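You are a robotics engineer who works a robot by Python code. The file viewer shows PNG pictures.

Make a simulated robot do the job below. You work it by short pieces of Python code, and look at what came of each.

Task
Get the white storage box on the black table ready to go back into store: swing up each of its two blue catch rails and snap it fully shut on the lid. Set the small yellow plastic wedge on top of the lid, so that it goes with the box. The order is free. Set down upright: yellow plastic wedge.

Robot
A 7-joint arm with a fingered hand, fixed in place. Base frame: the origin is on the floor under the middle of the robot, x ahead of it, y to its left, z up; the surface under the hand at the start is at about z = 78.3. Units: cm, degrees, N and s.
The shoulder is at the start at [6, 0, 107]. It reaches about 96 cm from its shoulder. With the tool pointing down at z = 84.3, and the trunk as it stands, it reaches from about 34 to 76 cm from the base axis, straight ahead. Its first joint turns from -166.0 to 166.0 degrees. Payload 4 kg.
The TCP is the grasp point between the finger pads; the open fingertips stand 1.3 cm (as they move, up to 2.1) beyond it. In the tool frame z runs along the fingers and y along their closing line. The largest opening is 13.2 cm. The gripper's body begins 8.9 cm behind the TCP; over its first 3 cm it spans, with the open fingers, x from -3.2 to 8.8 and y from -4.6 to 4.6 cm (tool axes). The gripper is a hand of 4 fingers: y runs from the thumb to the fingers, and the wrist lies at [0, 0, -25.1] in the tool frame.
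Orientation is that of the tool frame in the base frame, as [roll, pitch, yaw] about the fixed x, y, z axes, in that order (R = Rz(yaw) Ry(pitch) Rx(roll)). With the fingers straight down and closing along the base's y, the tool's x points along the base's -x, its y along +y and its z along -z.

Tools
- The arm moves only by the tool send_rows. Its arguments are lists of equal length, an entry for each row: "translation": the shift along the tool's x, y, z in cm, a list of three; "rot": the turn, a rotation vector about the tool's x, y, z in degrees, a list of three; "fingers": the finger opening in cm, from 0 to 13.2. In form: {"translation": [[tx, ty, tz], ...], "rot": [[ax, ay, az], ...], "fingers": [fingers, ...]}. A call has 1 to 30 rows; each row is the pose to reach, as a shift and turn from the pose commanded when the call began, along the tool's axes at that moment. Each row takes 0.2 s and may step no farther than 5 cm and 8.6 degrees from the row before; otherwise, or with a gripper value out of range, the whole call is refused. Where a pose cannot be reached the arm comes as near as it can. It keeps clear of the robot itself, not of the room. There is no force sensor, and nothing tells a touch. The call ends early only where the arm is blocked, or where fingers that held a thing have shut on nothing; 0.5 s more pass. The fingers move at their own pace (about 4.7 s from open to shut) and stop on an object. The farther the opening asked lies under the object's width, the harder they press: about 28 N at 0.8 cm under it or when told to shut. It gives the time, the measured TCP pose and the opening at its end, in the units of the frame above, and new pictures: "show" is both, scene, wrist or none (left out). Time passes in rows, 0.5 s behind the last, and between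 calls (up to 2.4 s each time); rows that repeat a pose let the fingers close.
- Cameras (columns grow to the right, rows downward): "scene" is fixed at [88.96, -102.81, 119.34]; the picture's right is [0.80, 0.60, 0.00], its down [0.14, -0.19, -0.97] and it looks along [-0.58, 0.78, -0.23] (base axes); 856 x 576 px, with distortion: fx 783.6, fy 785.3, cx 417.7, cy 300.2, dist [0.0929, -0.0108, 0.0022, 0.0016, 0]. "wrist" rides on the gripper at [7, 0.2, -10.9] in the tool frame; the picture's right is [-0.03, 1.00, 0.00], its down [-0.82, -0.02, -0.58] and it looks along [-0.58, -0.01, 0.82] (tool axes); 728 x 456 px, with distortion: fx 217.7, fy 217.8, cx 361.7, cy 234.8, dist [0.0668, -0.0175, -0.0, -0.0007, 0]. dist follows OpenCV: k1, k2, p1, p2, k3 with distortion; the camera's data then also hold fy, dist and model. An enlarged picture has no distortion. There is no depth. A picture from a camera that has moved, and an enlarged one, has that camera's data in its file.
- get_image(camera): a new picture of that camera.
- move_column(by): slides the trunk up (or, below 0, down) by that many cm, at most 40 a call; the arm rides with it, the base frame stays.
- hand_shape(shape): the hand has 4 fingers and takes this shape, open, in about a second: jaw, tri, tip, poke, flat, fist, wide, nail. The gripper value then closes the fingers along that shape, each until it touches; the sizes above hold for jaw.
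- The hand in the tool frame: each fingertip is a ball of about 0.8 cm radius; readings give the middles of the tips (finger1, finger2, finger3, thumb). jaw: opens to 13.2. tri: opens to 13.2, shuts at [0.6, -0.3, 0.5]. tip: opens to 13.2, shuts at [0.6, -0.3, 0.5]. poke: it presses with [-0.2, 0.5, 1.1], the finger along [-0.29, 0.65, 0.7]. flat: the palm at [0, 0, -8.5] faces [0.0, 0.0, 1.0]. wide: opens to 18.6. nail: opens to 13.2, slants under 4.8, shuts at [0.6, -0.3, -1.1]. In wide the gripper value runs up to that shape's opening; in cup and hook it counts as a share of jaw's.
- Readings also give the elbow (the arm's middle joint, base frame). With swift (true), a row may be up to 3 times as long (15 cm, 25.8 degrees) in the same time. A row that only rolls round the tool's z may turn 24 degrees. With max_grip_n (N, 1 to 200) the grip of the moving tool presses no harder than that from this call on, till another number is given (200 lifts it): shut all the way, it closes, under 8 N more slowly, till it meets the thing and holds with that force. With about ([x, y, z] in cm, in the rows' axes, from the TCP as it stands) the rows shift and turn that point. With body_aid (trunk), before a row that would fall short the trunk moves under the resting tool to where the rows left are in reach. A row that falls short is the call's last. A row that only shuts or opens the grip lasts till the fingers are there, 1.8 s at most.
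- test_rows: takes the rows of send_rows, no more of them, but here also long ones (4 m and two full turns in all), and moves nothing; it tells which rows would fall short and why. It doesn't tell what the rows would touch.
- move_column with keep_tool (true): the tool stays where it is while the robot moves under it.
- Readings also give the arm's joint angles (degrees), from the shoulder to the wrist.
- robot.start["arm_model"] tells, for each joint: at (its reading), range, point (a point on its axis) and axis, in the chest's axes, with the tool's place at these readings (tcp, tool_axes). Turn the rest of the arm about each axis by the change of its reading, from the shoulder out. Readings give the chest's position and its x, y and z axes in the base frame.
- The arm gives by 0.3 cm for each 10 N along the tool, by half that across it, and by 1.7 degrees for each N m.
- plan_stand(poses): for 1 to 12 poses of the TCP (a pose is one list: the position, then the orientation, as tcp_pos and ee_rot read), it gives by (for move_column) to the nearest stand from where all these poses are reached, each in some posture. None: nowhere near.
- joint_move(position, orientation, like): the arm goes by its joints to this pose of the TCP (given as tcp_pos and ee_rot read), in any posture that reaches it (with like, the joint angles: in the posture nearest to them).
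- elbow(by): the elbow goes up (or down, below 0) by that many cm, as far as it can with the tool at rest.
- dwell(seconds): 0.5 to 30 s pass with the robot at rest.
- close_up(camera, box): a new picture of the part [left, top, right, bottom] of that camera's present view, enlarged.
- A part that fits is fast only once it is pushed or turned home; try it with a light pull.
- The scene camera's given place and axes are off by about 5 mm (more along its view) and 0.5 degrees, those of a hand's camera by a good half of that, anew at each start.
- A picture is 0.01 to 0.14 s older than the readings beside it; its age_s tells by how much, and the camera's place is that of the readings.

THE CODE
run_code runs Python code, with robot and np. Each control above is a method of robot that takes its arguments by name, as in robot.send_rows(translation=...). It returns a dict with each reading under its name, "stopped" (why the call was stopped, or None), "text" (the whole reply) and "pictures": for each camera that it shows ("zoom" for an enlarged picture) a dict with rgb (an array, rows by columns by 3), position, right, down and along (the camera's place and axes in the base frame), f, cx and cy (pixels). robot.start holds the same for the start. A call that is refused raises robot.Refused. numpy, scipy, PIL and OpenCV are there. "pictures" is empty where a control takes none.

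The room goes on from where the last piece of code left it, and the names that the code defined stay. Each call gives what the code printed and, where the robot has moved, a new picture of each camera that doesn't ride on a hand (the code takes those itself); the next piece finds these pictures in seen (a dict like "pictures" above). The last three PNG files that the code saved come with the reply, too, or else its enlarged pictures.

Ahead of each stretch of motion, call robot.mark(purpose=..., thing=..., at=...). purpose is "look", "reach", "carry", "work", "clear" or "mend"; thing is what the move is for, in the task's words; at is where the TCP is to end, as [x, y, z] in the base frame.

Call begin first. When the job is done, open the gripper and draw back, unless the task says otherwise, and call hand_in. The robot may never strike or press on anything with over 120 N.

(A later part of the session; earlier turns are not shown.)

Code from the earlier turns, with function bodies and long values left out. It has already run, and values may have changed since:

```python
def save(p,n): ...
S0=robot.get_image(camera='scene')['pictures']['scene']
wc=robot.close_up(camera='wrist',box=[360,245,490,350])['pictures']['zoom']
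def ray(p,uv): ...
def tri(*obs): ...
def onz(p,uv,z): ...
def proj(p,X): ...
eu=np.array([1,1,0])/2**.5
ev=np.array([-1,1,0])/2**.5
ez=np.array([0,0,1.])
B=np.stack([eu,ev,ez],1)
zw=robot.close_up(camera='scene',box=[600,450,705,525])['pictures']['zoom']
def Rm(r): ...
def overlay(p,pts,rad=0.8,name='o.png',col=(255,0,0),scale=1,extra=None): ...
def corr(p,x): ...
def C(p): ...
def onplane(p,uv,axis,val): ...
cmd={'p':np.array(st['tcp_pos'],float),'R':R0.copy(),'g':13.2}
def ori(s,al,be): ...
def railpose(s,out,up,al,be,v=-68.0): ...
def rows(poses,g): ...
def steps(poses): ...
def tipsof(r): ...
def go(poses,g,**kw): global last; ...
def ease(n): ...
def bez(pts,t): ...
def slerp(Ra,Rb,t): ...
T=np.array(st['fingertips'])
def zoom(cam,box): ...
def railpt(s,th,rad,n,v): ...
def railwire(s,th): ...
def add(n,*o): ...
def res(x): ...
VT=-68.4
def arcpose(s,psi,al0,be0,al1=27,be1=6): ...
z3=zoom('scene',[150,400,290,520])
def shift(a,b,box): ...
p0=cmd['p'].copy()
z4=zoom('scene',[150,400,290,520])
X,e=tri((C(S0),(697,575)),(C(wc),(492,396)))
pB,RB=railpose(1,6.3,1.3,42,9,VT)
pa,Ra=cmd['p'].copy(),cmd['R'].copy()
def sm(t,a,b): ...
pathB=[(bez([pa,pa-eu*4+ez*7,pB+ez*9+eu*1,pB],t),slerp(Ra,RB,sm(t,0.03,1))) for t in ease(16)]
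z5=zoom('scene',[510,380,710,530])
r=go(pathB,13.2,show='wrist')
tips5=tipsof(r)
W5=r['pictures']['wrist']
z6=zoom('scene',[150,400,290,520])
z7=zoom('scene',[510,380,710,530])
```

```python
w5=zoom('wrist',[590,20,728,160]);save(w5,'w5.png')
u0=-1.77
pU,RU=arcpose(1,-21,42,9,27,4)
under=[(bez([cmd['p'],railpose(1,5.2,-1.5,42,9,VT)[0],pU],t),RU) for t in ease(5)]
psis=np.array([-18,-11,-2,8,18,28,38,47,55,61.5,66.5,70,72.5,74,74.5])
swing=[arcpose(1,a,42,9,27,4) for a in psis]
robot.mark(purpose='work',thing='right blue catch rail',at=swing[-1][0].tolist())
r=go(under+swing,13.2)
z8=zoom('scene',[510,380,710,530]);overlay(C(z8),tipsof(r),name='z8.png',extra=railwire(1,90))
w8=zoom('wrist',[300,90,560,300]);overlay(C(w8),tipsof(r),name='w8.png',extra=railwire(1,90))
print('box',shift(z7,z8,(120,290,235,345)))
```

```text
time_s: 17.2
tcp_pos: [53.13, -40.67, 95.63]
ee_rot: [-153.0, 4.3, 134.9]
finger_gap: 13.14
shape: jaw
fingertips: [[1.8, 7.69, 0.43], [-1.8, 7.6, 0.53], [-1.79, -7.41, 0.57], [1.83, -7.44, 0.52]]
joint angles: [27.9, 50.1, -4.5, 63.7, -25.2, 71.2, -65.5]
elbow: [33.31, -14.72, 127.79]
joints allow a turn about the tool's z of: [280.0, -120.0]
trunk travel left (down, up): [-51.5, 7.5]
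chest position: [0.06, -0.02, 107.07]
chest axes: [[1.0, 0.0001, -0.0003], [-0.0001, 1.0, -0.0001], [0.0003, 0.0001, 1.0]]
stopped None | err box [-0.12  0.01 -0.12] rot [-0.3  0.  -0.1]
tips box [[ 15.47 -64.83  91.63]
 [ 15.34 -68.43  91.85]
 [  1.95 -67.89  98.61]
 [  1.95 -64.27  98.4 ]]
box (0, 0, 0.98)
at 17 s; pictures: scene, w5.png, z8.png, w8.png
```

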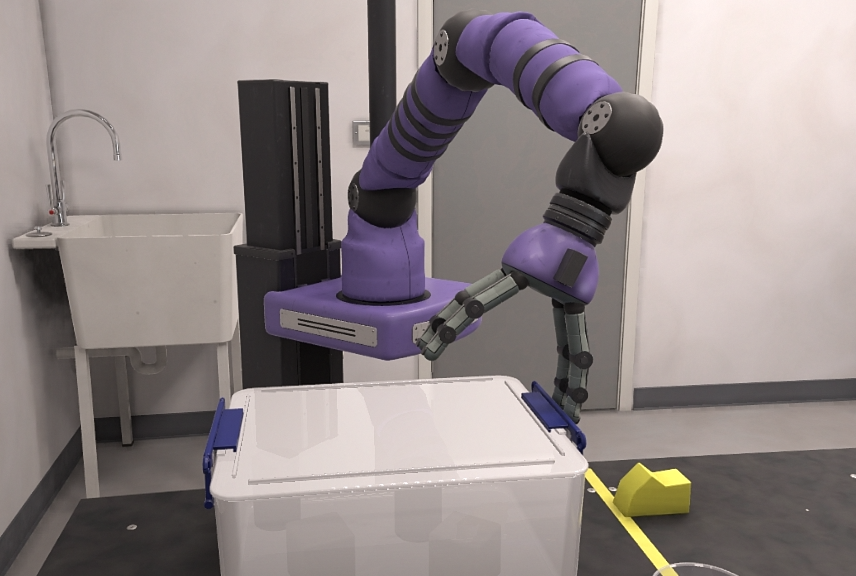

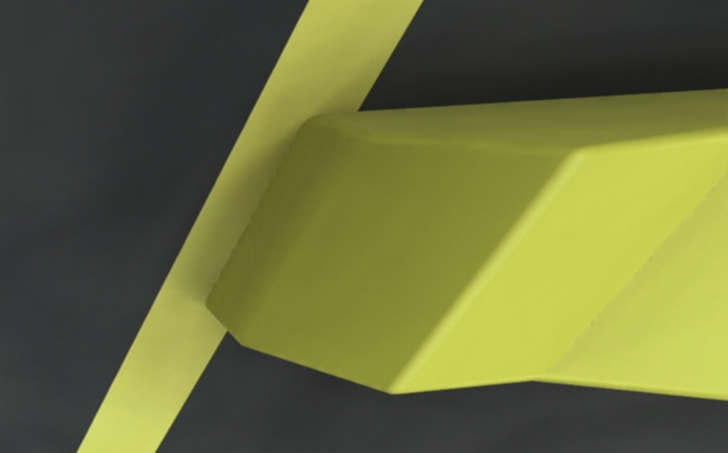

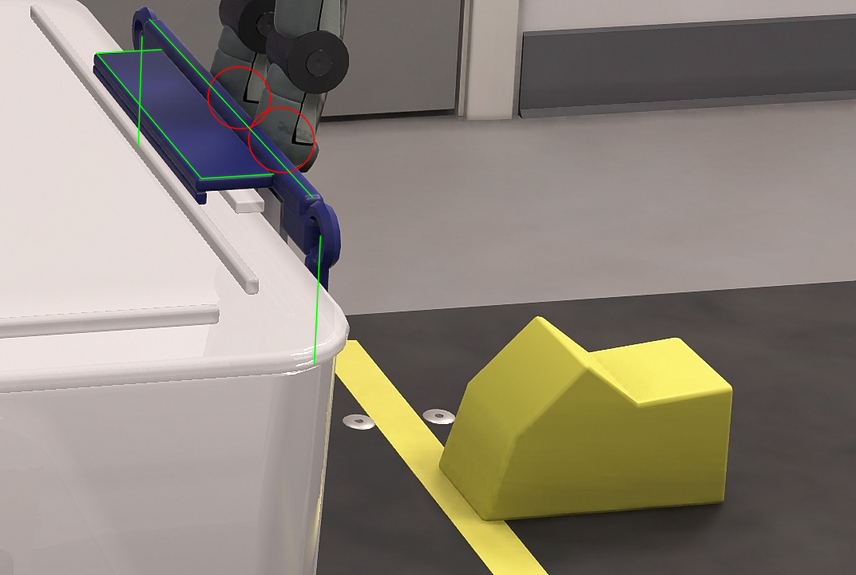

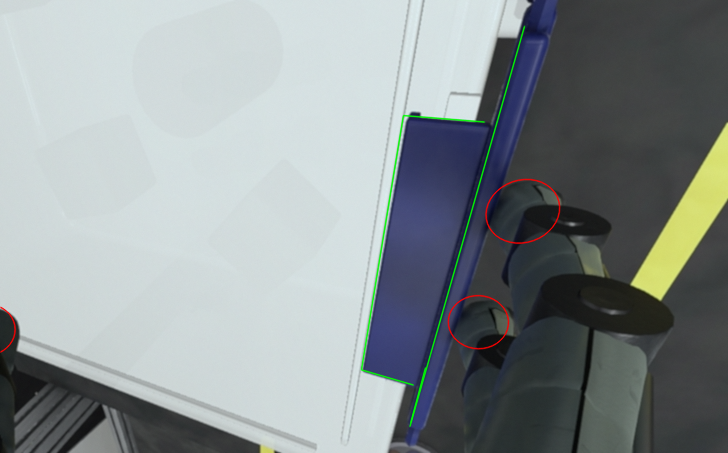

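```python
zR=zoom('scene',[525,405,625,475]);save(zR,'zR.png')
zL=zoom('scene',[175,435,275,512]);save(zL,'zL.png')
```

```text
at 17 s; pictures: zR.png, zL.png
```

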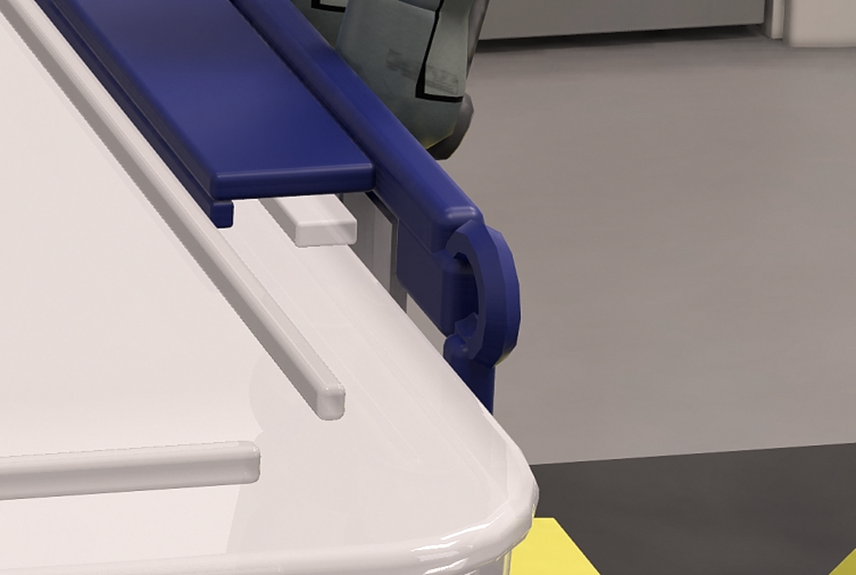

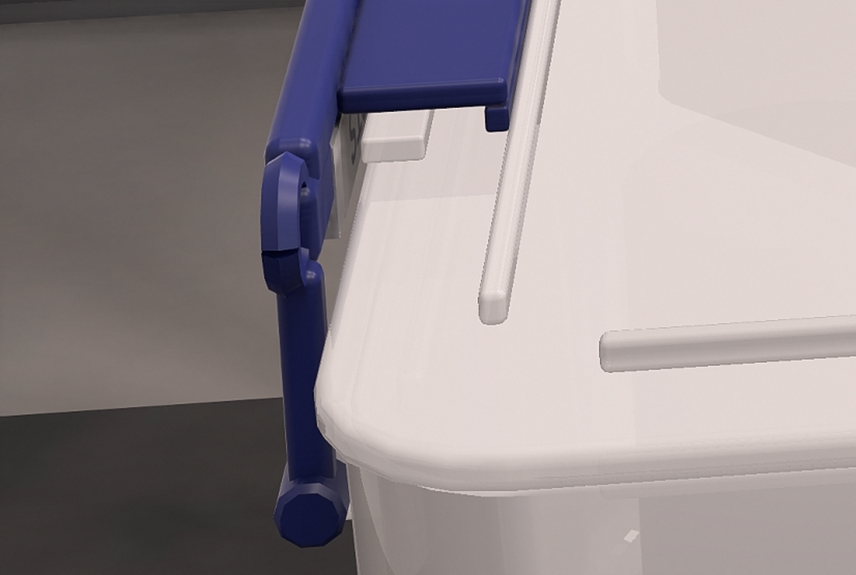

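```python
def railcheck(p,bead_in,hook,lipa,lipb):
    b=onplane(p,bead_in,2,91.5);v=b[1]+0.5
    h=onplane(p,hook,1,v);a=onplane(p,lipa,1,v);c=onplane(p,lipb,1,v)
    print('bead',b,'hook-bead',h-b,'lip slope',np.degrees(np.arctan2(c[2]-a[2],abs(c[0]-a[0]))))
railcheck(zL,(424,159),(509,130),(342,113),(484,106.5))
railcheck(zR,(297,247),(214,228),(370,190.5),(236,198))
for n,o in dict(base_far=((zw,(129,405)),(w5,(310,115))),base_near=((zw,(222,513)),(w5,(205,303))),peak_far=((zw,(328,101)),(w5,(578,150))),peak_near=((zw,(428,203)),(w5,(392,394))),valley_near=((zw,(527,281)),(w5,(540,381))),sh_near=((zw,(283,343)),(w5,(241,346)))).items():
    X,e=tri(*[(C(p),uv) for p,uv in o]);print(n,B.T@X,e)
```

```text
bead [-16.67 -71.88  91.5 ] hook-bead [0.92 0.5  0.07] lip slope -1.020235655736616
bead [ 13.   -71.97  91.5 ] hook-bead [-0.8   0.5   0.07] lip slope 0.3590439436539158
base_far [ 23.51 -60.44  78.22] [0.0, 0.0]
base_near [ 23.49 -63.73  78.26] [0.03, 0.03]
peak_far [ 26.21 -60.46  82.76] [0.03, 0.03]
peak_near [ 26.21 -63.77  82.74] [0.01, 0.01]
valley_near [ 27.81 -63.77  81.46] [0.03, 0.03]
sh_near [ 24.24 -63.78  80.8 ] [0.0, 0.0]
at 17 s; pictures: none, as the robot has not moved
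```

```python
p0=cmd['p'].copy()
robot.mark(purpose='work',thing='right blue catch rail',at=(p0-eu*0.3).tolist())
r=go([(p0-eu*0.3*t,cmd['R']) for t in ease(2)],13.2)
zR2=zoom('scene',[525,405,625,475]);save(zR2,'zR2.png')
print('box',shift(zR,zR2,(200,370,360,490)),'bead',shift(zR,zR2,(285,205,362,255)),'lip',shift(zR,zR2,(195,160,260,235)),'ring',shift(zR,zR2,(430,200,530,370)))
```

```text
time_s: 17.9
tcp_pos: [52.95, -40.9, 95.67]
ee_rot: [-152.9, 4.1, 135.0]
finger_gap: 13.14
shape: jaw
fingertips: [[1.82, 7.36, 0.49], [-1.82, 7.43, 0.44], [-1.79, -7.41, 0.57], [1.83, -7.44, 0.52]]
joint angles: [28.1, 50.0, -4.5, 63.8, -25.2, 71.0, -65.7]
elbow: [32.97, -14.77, 127.85]
joints allow a turn about the tool's z of: [280.0, -120.0]
trunk travel left (down, up): [-51.5, 7.5]
chest position: [0.05, -0.02, 107.07]
chest axes: [[1.0, 0.0001, -0.0003], [-0.0001, 1.0, -0.0001], [0.0003, 0.0001, 1.0]]
stopped None | err box [-0.11 -0.02 -0.08] rot [-0.1   0.1  -0.01]
tips box [[ 14.85 -64.82  91.76]
 [ 14.93 -68.45  92.03]
 [  1.66 -67.94  98.66]
 [  1.66 -64.33  98.46]]
box (-40, 2, 0.98) bead (-37, 2, 0.99) lip (-41, 2, 0.95) ring (-43, 1, 0.98)
at 18 s; pictures: scene, zR2.png
```

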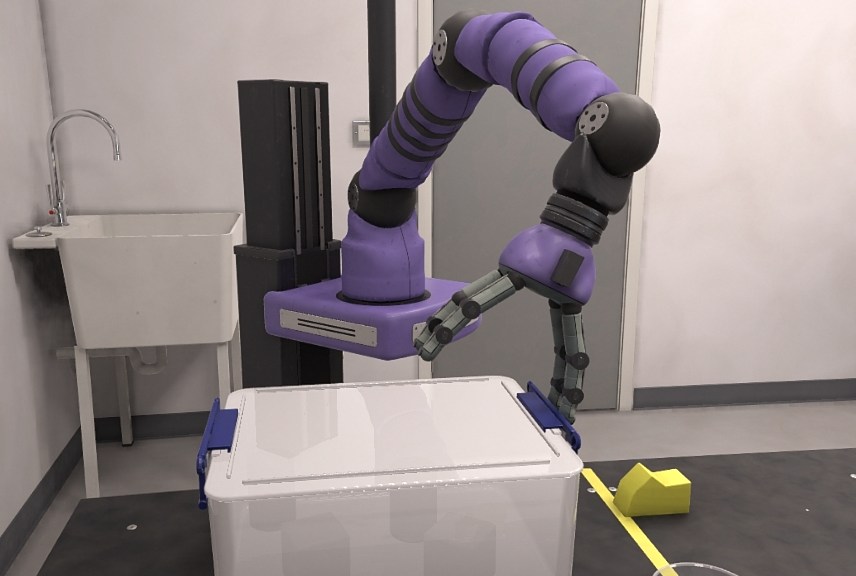

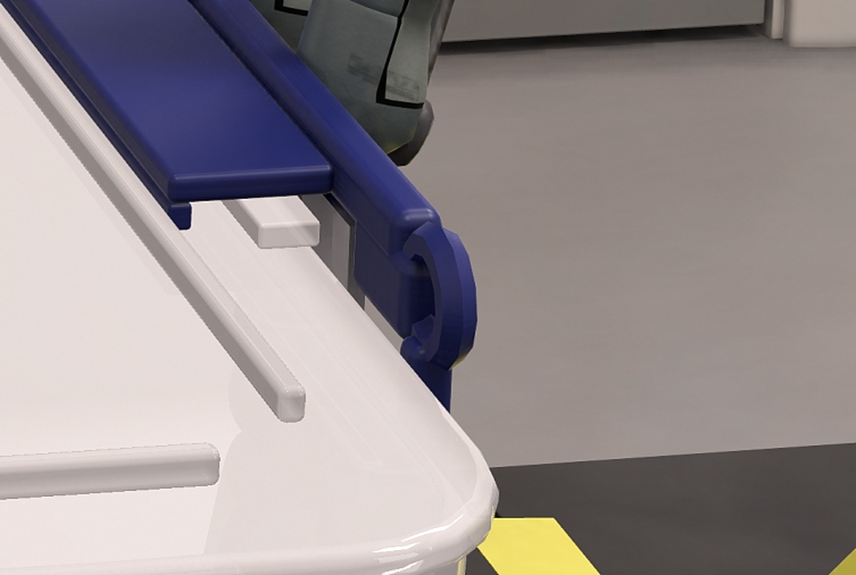

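```python
RG=B@np.stack([[1,0,0],[0,-1,0],[0,0,-1.]],1)
pG=B@np.array([27.25,-62.1,81.25])
pa,Ra=cmd['p'].copy(),cmd['R'].copy()
n=21;ts=ease(n)
def ramp(n,a,b):
    t=np.clip((np.arange(1,n+1)-a)/(b-a),0,1);k=0.2
    return np.where(t<k,t*t/(2*k*(1-k)),np.where(t>1-k,1-(1-t)**2/(2*k*(1-k)),(t-k/2)/(1-k)))
rs=ramp(n,1.5,16.5)
pathC=[(bez([pa,pa+eu*5+ez*4,pG+ez*19,pG+ez*10,pG],t),slerp(Ra,RG,q)) for t,q in zip(ts,rs)]
gC=np.interp(np.arange(1,n+1),[3,16],[13.2,6.5])
print(steps(pathC).max(0))
for (p,R),g in zip(pathC,gC):
    TT=T.copy();TT[:,1]=np.sign(TT[:,1])*(g/2+.8);print(round(g,1),((p+TT@R.T)@B).ravel())
print(robot.test_rows(**rows(pathC,gC))['text'])
```

```text
[2.21 7.69]
13.2 [ 15.12 -64.79  91.94  15.12 -68.39  92.17   1.94 -67.92  98.9    1.91 -64.28  98.59]
13.2 [ 15.49 -64.81  92.2   15.47 -68.42  92.44   2.28 -67.87  99.15   2.28 -64.23  98.84]
13.2 [ 16.23 -65.07  92.66  16.05 -68.67  92.93   2.83 -67.51  99.47   2.98 -63.87  99.13]
12.7 [ 17.13 -65.54  93.38  16.64 -69.1   93.71   3.88 -66.79  99.7    4.34 -63.19  99.3 ]
12.2 [ 18.36 -66.14  94.19  17.43 -69.61  94.58   5.32 -65.76  99.86   6.23 -62.25  99.4 ]
11.7 [ 19.84 -66.62  94.94  18.46 -69.92  95.37   7.2  -64.63  99.94   8.56 -61.29  99.42]
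11.1 [ 21.48 -66.92  95.51  19.68 -70.01  95.97   9.45 -63.48  99.84  11.25 -60.35  99.3 ]
10.6 [ 23.21 -67.06  95.81  21.01 -69.89  96.28  11.96 -62.33  99.48  14.15 -59.47  98.93]
10.1 [ 24.88 -67.08  95.75  22.33 -69.59  96.21  14.54 -61.24  98.78  17.1  -58.69  98.24]
9.6 [ 26.36 -67.02  95.28  23.5  -69.18  95.7   17.05 -60.25  97.7   19.93 -58.06  97.19]
9.1 [ 27.54 -66.91  94.39  24.41 -68.68  94.76  19.34 -59.41  96.23  22.48 -57.61  95.77]
8.6 [ 28.35 -66.8   93.11  25.02 -68.15  93.41  21.3  -58.75  94.42  24.66 -57.38  94.04]
8.0 [ 28.79 -66.7   91.52  25.31 -67.61  91.73  22.91 -58.28  92.35  26.43 -57.36  92.06]
7.5 [ 28.92 -66.59  89.73  25.35 -67.06  89.84  24.15 -58.02  90.14  27.76 -57.53  89.95]
7.0 [ 28.95 -66.41  87.82  25.34 -66.58  87.85  24.93 -57.98  87.97  28.58 -57.8   87.86]
6.5 [ 28.97 -66.18  85.93  25.36 -66.2   85.91  25.32 -58.1   85.95  28.97 -58.08  85.89]
6.5 [ 29.04 -66.16  84.19  25.43 -66.16  84.17  25.43 -58.06  84.2   29.08 -58.06  84.14]
6.5 [ 29.06 -66.15  82.74  25.45 -66.15  82.72  25.45 -58.05  82.75  29.1  -58.05  82.69]
6.5 [ 29.07 -66.15  81.67  25.46 -66.15  81.65  25.46 -58.05  81.68  29.11 -58.05  81.62]
6.5 [ 29.07 -66.15  81.    25.46 -66.15  80.98  25.46 -58.05  81.01  29.11 -58.05  80.95]
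6.5 [ 29.07 -66.15  80.78  25.46 -66.15  80.76  25.46 -58.05  80.79  29.11 -58.05  80.73]
every row is in reach
fingertips at the last pose, as now bent (base frame): [[69.6, -28.7, 80.8], [67.0, -31.2, 80.8], [56.6, -20.7, 80.7], [59.1, -18.2, 80.8]]
at 18 s; pictures: scene
```

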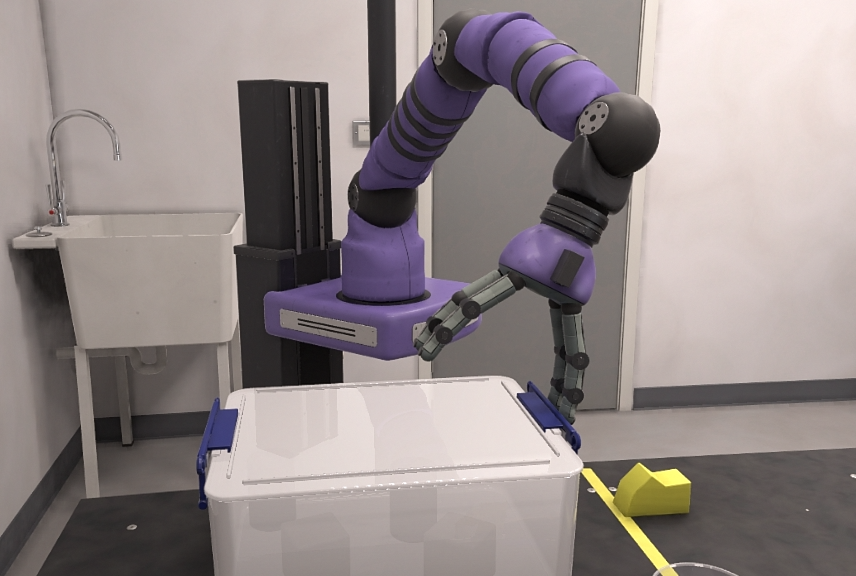

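```python
robot.mark(purpose='reach',thing='yellow plastic wedge',at=pG.tolist())
r=go(pathC,gC,show='wrist')
W9=r['pictures']['wrist'];W9['R']=Rm(r['ee_rot']);save(W9,'w9.png')
z9=zoom('scene',[570,420,740,545]);overlay(C(z9),tipsof(r),name='z9.png')
zR3=zoom('scene',[525,405,625,475]);save(zR3,'zR3.png')
print('bead',shift(zR,zR3,(285,205,362,255)),'lip',shift(zR,zR3,(195,160,260,235)))
```

```text
time_s: 22.4
tcp_pos: [63.03, -24.6, 81.35]
ee_rot: [179.8, 0.0, 45.2]
finger_gap: 6.45
shape: jaw
fingertips: [[1.76, 4.04, 0.4], [-1.79, 4.0, 0.56], [-1.83, -4.1, 0.63], [1.76, -3.97, 0.48]]
joint angles: [19.0, 58.4, -8.2, 68.8, 8.6, 53.2, 16.3]
elbow: [37.34, -11.52, 123.16]
joints allow a turn about the tool's z of: [180.0, -220.0]
trunk travel left (down, up): [-51.5, 7.5]
chest position: [0.05, -0.03, 107.07]
chest axes: [[1.0, 0.0001, -0.0003], [-0.0001, 1.0, 0.0], [0.0003, 0.0, 1.0]]
stopped None | err box [-0.08  0.14  0.1 ] rot [-0.2 -0.   0.2]
tips box [[ 28.95 -66.    80.96]
 [ 25.4  -65.97  80.8 ]
 [ 25.33 -57.87  80.71]
 [ 28.92 -57.99  80.86]]
bead (-38, 2, 0.99) lip (-42, 2, 0.95)
at 22 s; pictures: scene, w9.png, z9.png, zR3.png
```

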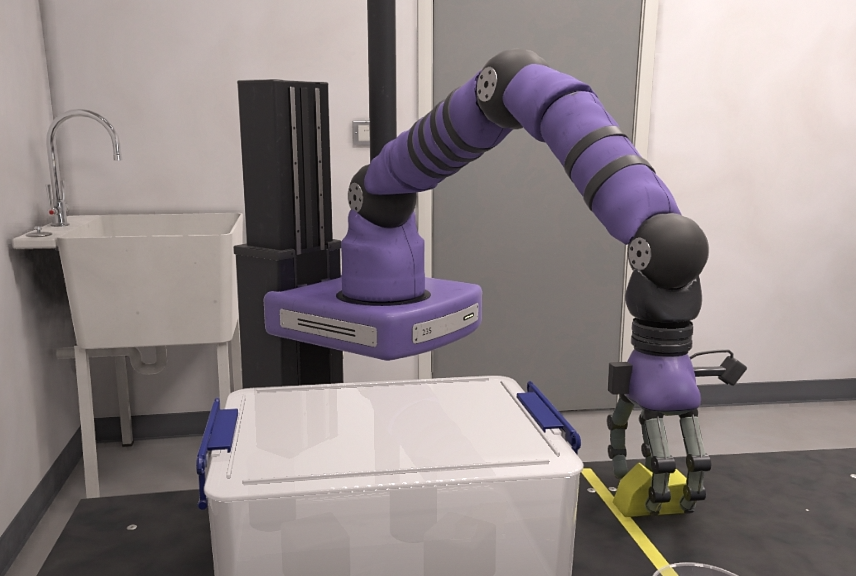

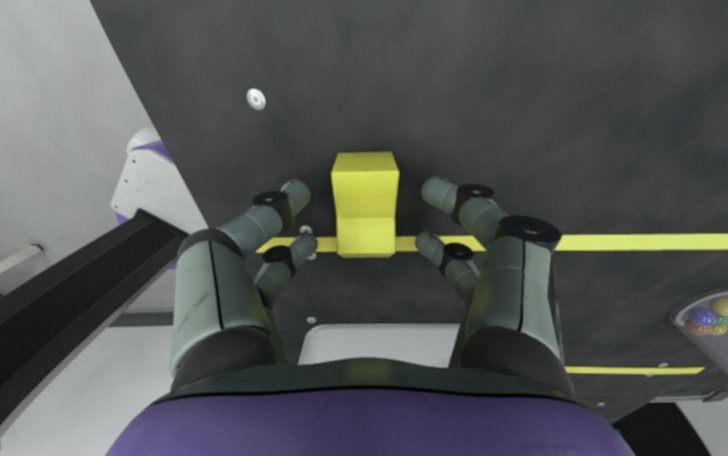

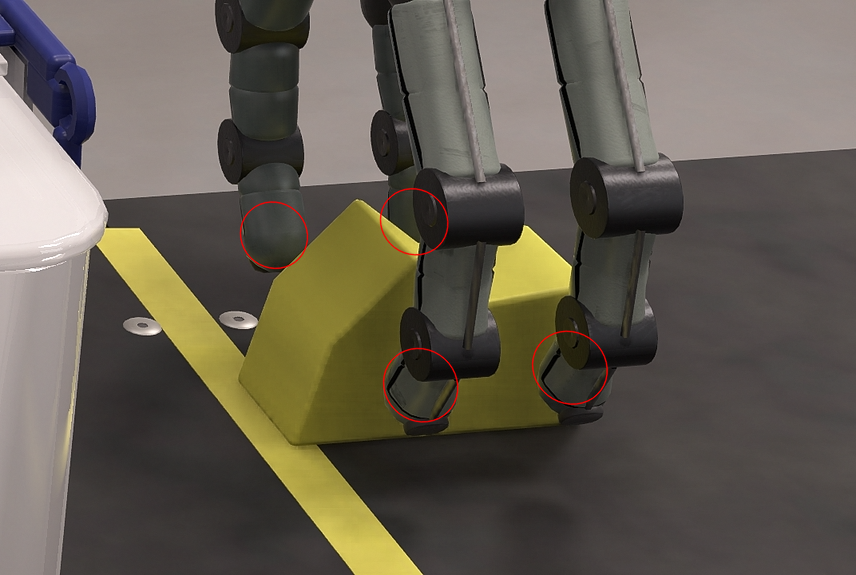

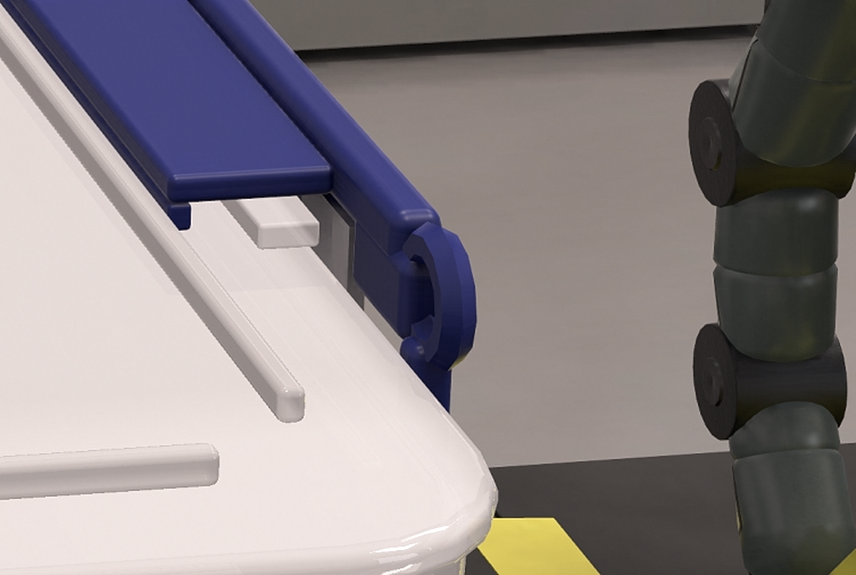

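```python
pG2=pG-ez*0.6-ev*0.05+eu*0.05
robot.mark(purpose='reach',thing='yellow plastic wedge',at=pG2.tolist())
r=go([((pG+pG2)/2,RG),(pG2,RG),(pG2,RG)],[5.9,5.3,0],max_grip_n=14,show='wrist');rg=r
W10=r['pictures']['wrist'];W10['R']=Rm(r['ee_rot'])
w10=zoom('wrist',[260,130,470,290]);save(w10,'w10.png')
z10=zoom('scene',[570,420,740,545]);save(z10,'z10.png')
```

```text
time_s: 24.4
tcp_pos: [63.15, -24.81, 80.71]
ee_rot: [179.8, 0.0, 45.2]
finger_gap: 2.97
shape: jaw
fingertips: [[1.82, 2.2, 0.47], [-1.8, 2.24, 0.51], [-1.8, -2.24, 0.52], [1.84, -2.25, 0.57]]
joint angles: [19.0, 59.1, -8.1, 68.5, 8.7, 52.8, 16.3]
elbow: [37.51, -11.74, 122.78]
joints allow a turn about the tool's z of: [180.0, -220.0]
trunk travel left (down, up): [-51.5, 7.5]
chest position: [0.05, -0.03, 107.06]
chest axes: [[1.0, 0.0001, -0.0002], [-0.0001, 1.0, 0.0], [0.0002, 0.0, 1.0]]
stopped None | err box [-0.19 -0.05  0.06] rot [-0.2 -0.   0.2]
tips box [[ 28.94 -64.39  80.25]
 [ 25.32 -64.45  80.21]
 [ 25.3  -59.97  80.18]
 [ 28.94 -59.94  80.13]]
at 24 s; pictures: scene, w10.png, z10.png
```

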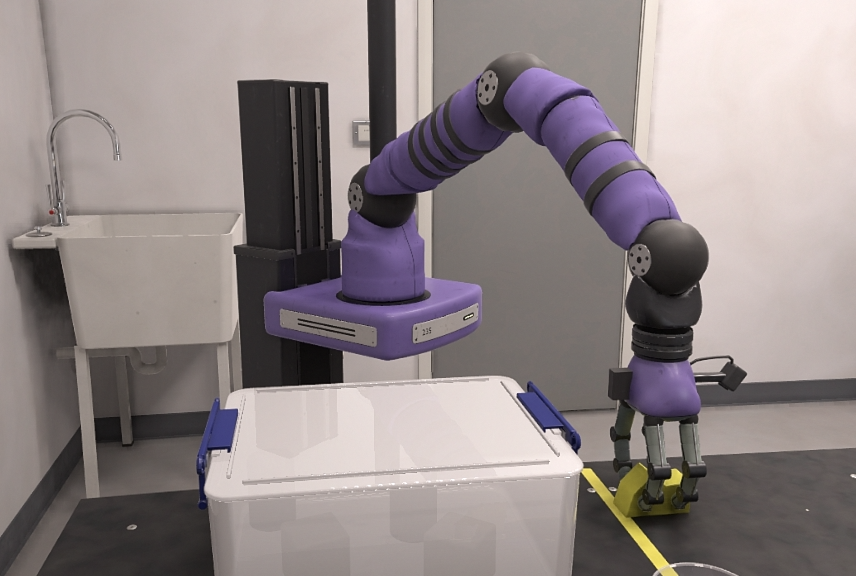

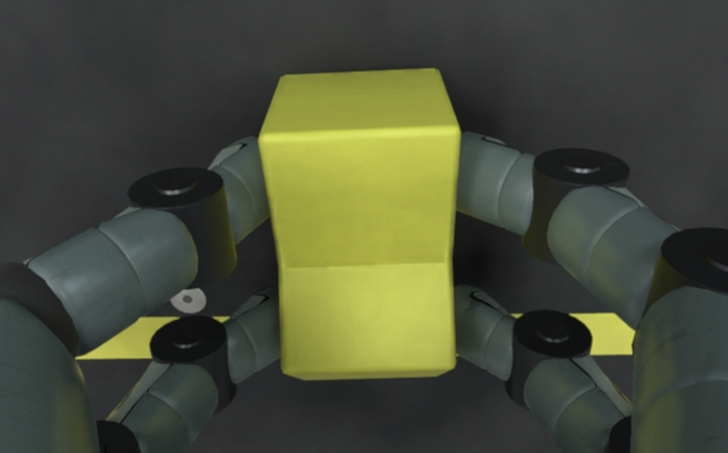

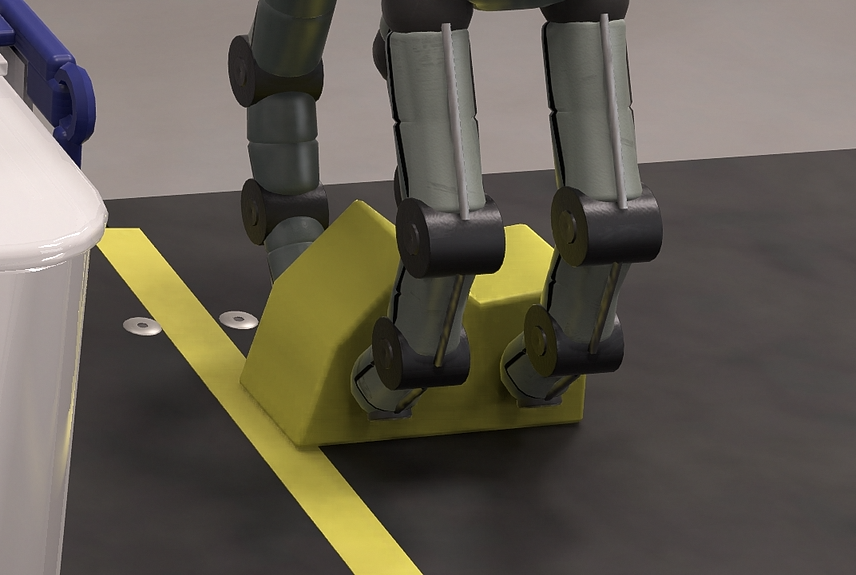

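```python
pP=B@np.array([-1.5,-66.5,pG2[2]+13.25])
pe=pP+ez*0.5
ctrl=[pG2,pG2+ez*17,pG2+ez*22-eu*4,pe+ez*7+eu*2,pe+ez*3.5,pe]
dense=np.array([bez(ctrl,t) for t in np.linspace(0,1,400)]);sl=np.r_[0,np.cumsum(np.linalg.norm(np.diff(dense,axis=0),axis=1))]
pathD=[(np.array([np.interp(t*sl[-1],sl,dense[:,i]) for i in range(3)]),RG) for t in ease(19)]
print(steps(pathD).max(0))
A=np.array([B.T@p for p,_ in pathD])+[-3.8,0,78.25-pG2[2]];print(A)
assert all(z>94.3 for u,v,z in A if 4<u<17)
t=robot.test_rows(**rows(pathD,0))['text'];print(t);assert 'every row is in reach' in t
robot.mark(purpose='carry',thing='yellow plastic wedge',at=pP.tolist())
r=go(pathD,0)
w11=zoom('wrist',[260,130,470,290]);save(w11,'w11.png')
z11=zoom('scene',[310,350,470,460]);save(z11,'z11.png')
print(shift(w10,w11,(285,110,440,300)))
```

```text
[3.66 0.  ]
[[ 23.5  -62.15  78.55]
 [ 23.49 -62.15  79.45]
 [ 23.45 -62.15  80.92]
 [ 23.33 -62.16  82.92]
 [ 23.02 -62.18  85.38]
 [ 22.33 -62.25  88.19]
 [ 20.99 -62.42  91.1 ]
 [ 18.75 -62.73  93.72]
 [ 15.74 -63.17  95.64]
 [ 12.31 -63.71  96.81]
 [  8.79 -64.27  97.37]
 [  5.38 -64.83  97.45]
 [  2.21 -65.35  97.16]
 [ -0.58 -65.8   96.55]
 [ -2.85 -66.16  95.65]
 [ -4.44 -66.4   94.46]
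 [ -5.15 -66.49  93.19]
 [ -5.29 -66.5   92.3 ]
 [ -5.3  -66.5   92.  ]]
every row is in reach
fingertips at the last pose, as now bent (base frame): [[48.7, -48.4, 93.9], [46.1, -51.0, 93.9], [43.0, -47.8, 93.9], [45.5, -45.2, 93.9]]
time_s: 28.5
tcp_pos: [45.79, -48.13, 94.36]
ee_rot: [179.8, 0.0, 45.2]
finger_gap: 2.96
shape: jaw
fingertips: [[1.82, 2.2, 0.47], [-1.8, 2.24, 0.51], [-1.8, -2.24, 0.52], [1.84, -2.25, 0.57]]
joint angles: [45.2, 49.2, -10.2, 63.3, 8.4, 67.9, -10.3]
elbow: [26.84, -22.26, 128.39]
joints allow a turn about the tool's z of: [200.0, -180.0]
trunk travel left (down, up): [-51.5, 7.5]
chest position: [0.04, -0.04, 107.07]
chest axes: [[1.0, 0.0001, -0.0002], [-0.0001, 1.0, 0.0], [0.0002, 0.0, 1.0]]
stopped None | err box [-0.15  0.09 -0.04] rot [-0.2 -0.   0.2]
tips box [[  0.17 -68.61  93.9 ]
 [ -3.45 -68.66  93.86]
 [ -3.46 -64.18  93.83]
 [  0.18 -64.16  93.78]]
(-1, 1, 0.78)
at 29 s; pictures: scene, w11.png, z11.png
```

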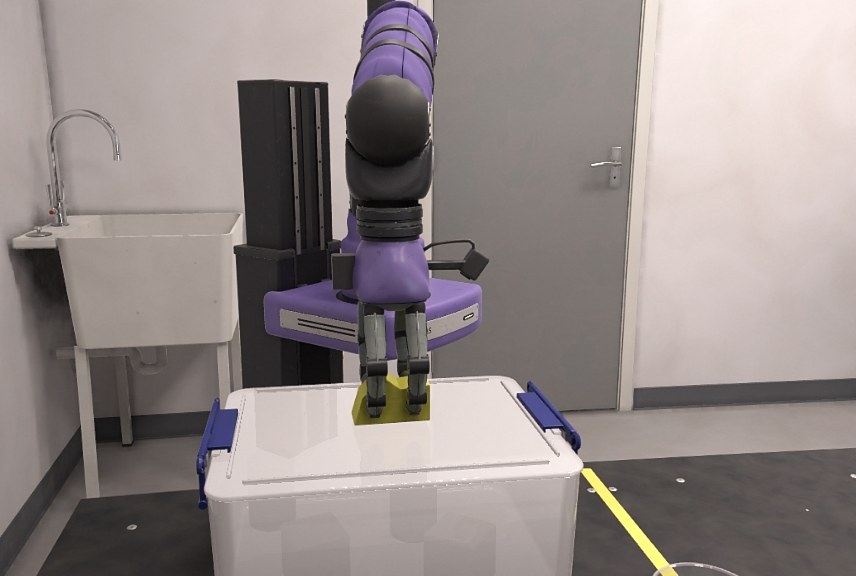

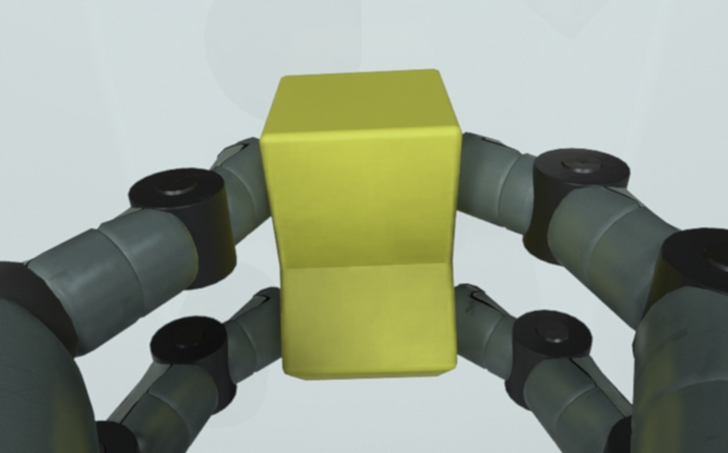

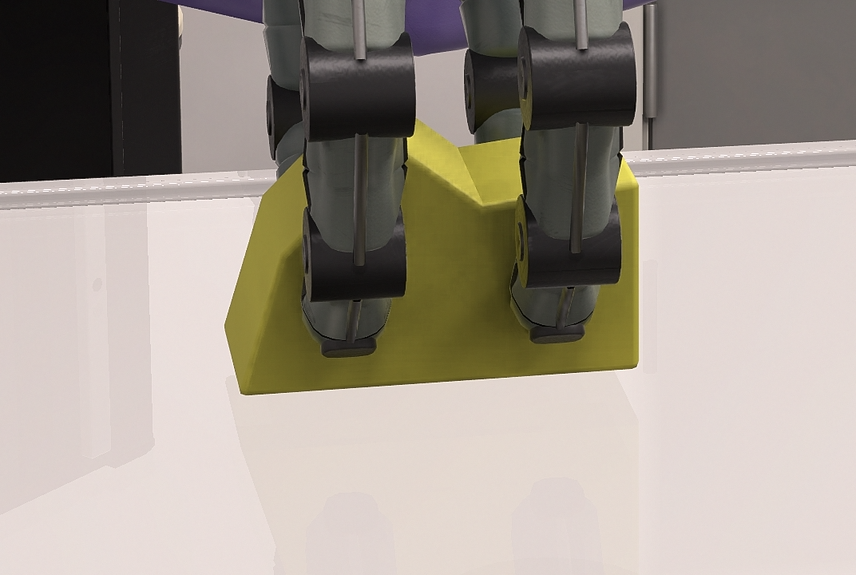

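```python
r=go([(pP+ez*0.2,RG),(pP,RG)],0)
z12=zoom('scene',[310,350,470,460]);save(z12,'z12.png')
pE=pP+ez*13+ev*3
robot.mark(purpose='clear',thing='yellow plastic wedge',at=pE.tolist())
up=[(bez([pP,pP+ez*8,pE],t),RG) for t in ease(8)]
r=go([(pP,RG)]+up,7.0)
z13=zoom('scene',[180,320,600,540]);save(z13,'z13.png')
W13=robot.get_image(camera='wrist')['pictures']['wrist'];save(W13,'w13.png')
```

```text
time_s: 29.3
tcp_pos: [45.9, -48.21, 93.97]
ee_rot: [179.8, 0.0, 45.2]
finger_gap: 2.96
shape: jaw
fingertips: [[1.82, 2.2, 0.47], [-1.8, 2.24, 0.51], [-1.8, -2.24, 0.52], [1.84, -2.25, 0.57]]
joint angles: [45.2, 49.5, -10.2, 63.5, 8.4, 67.5, -10.3]
elbow: [27.02, -21.91, 128.33]
joints allow a turn about the tool's z of: [200.0, -180.0]
trunk travel left (down, up): [-51.5, 7.5]
chest position: [0.04, -0.04, 107.07]
chest axes: [[1.0, 0.0001, -0.0002], [-0.0001, 1.0, 0.0001], [0.0002, -0.0001, 1.0]]
stopped None | err box [-0.13 -0.05  0.07] rot [-0.2 -0.   0.2]
tips box [[  0.19 -68.74  93.51]
 [ -3.43 -68.79  93.47]
 [ -3.44 -64.31  93.44]
 [  0.2  -64.29  93.39]]
time_s: 32.6
tcp_pos: [43.58, -45.87, 106.91]
ee_rot: [179.8, 0.0, 45.2]
finger_gap: 6.95
shape: jaw
fingertips: [[1.81, 4.27, 0.58], [-1.76, 4.32, 0.46], [-1.75, -4.21, 0.6], [1.82, -4.28, 0.43]]
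joint angles: [45.0, 39.0, -11.1, 60.4, 7.1, 81.0, -9.9]
elbow: [24.01, -19.11, 133.39]
joints allow a turn about the tool's z of: [200.0, -180.0]
trunk travel left (down, up): [-51.5, 7.5]
chest position: [0.03, -0.04, 107.07]
chest axes: [[1.0, 0.0001, -0.0001], [-0.0001, 1.0, 0.0001], [0.0001, -0.0001, 1.0]]
stopped None | err box [-0.12  0.25  0.01] rot [-0.2 -0.   0.2]
tips box [[  0.21 -67.52 106.34]
 [ -3.36 -67.58 106.47]
 [ -3.38 -59.05 106.3 ]
 [  0.19 -58.97 106.47]]
at 33 s; pictures: scene, z12.png, z13.png, w13.png
```

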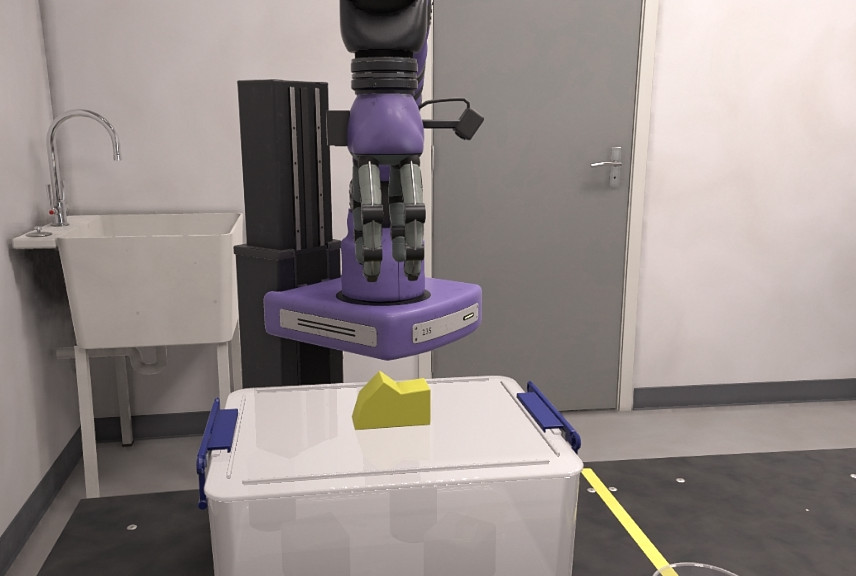

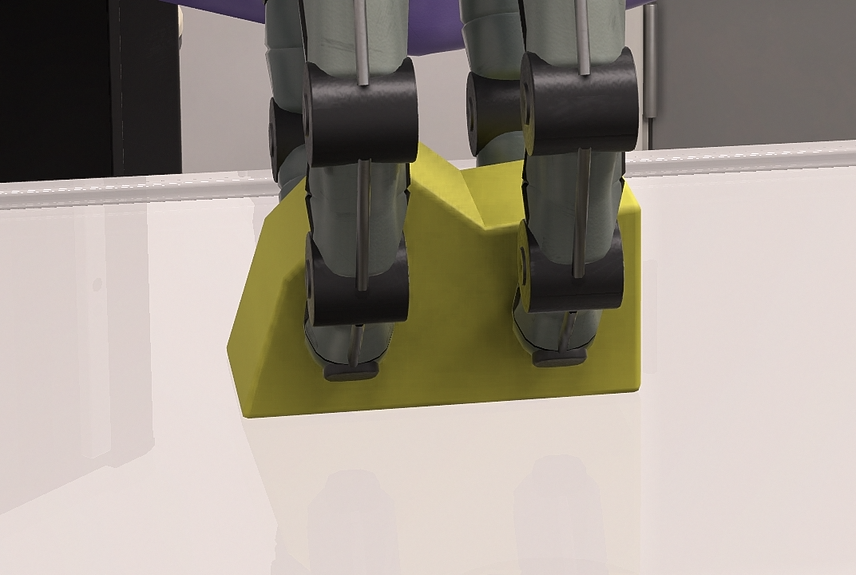

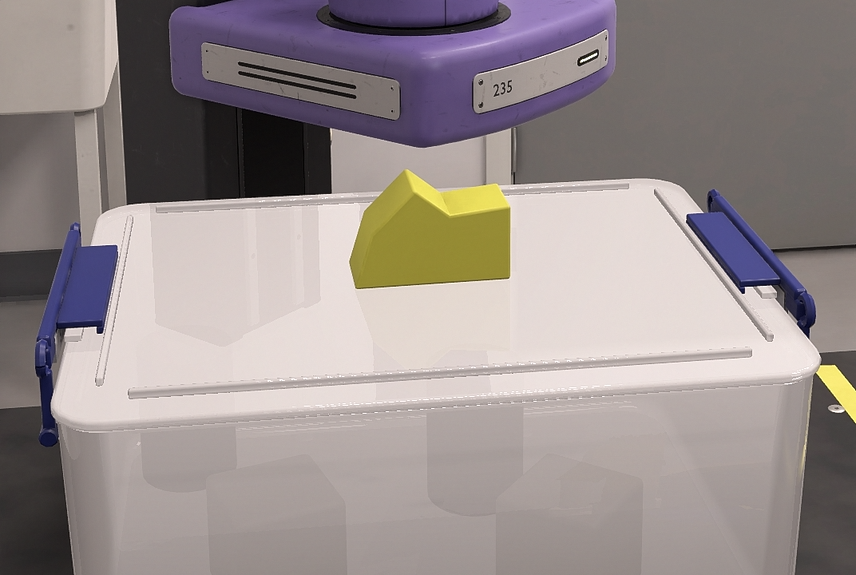

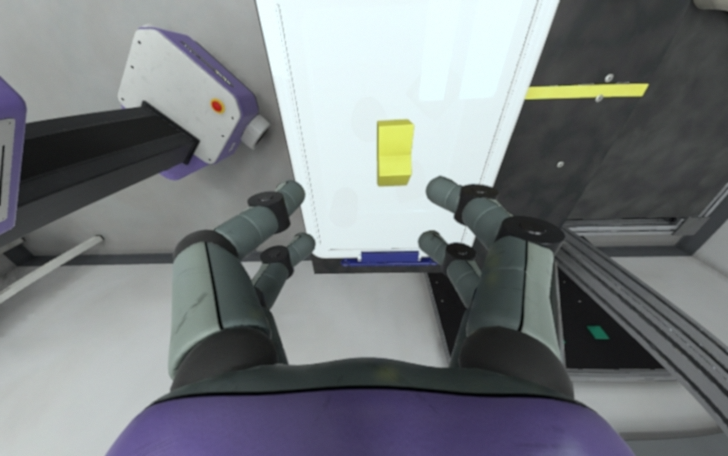

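```python
zL4=zoom('scene',[175,435,275,512]);save(zL4,'zL4.png')
zR4=zoom('scene',[525,405,625,475]);save(zR4,'zR4.png')
print('L bead',shift(zL,zL4,(358,120,440,175)),'lip',shift(zL,zL4,(450,70,520,140)))
print('R bead',shift(zR,zR4,(285,205,362,255)),'lip',shift(zR,zR4,(195,160,260,235)))
```

```text
L bead (-38, 2, 0.98) lip (-43, 3, 0.98)
R bead (-38, 2, 0.99) lip (-42, 2, 0.94)
at 33 s; pictures: zL4.png, zR4.png
```

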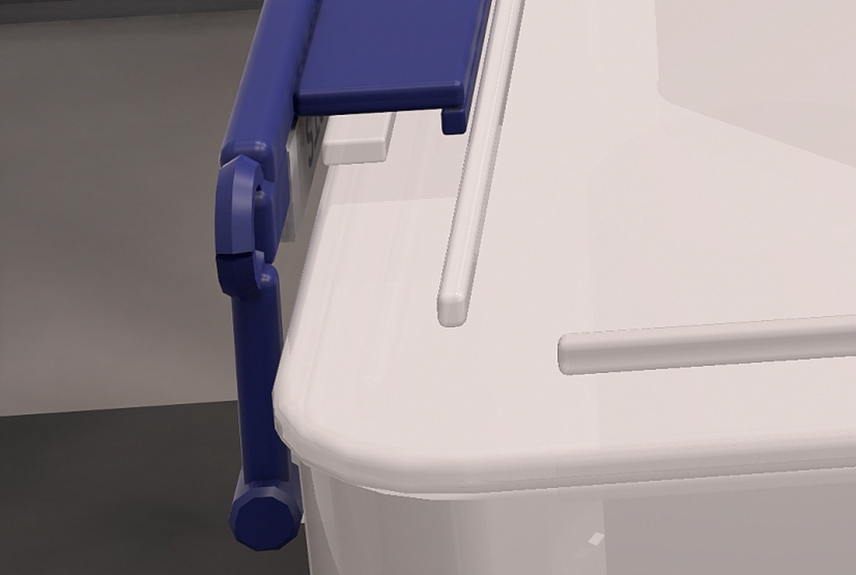

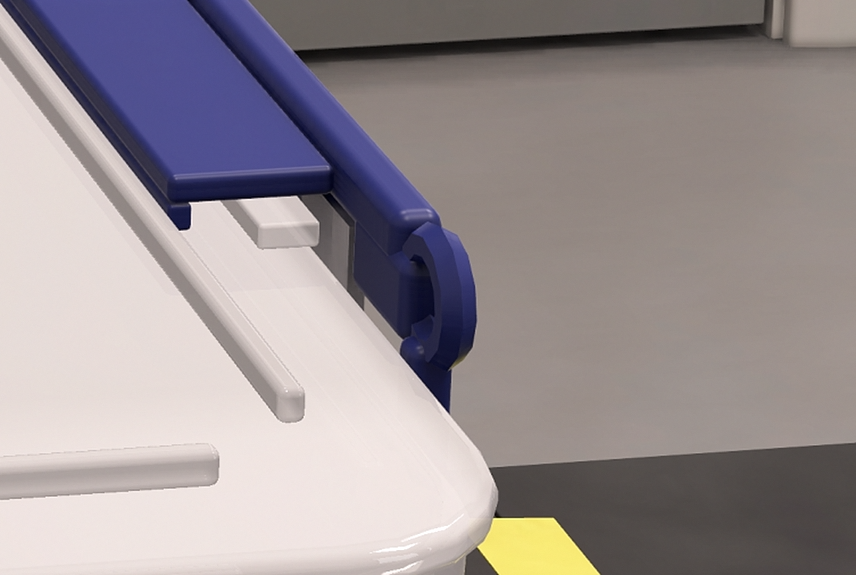

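Request:
hand_in()

```text
Handed in.
```

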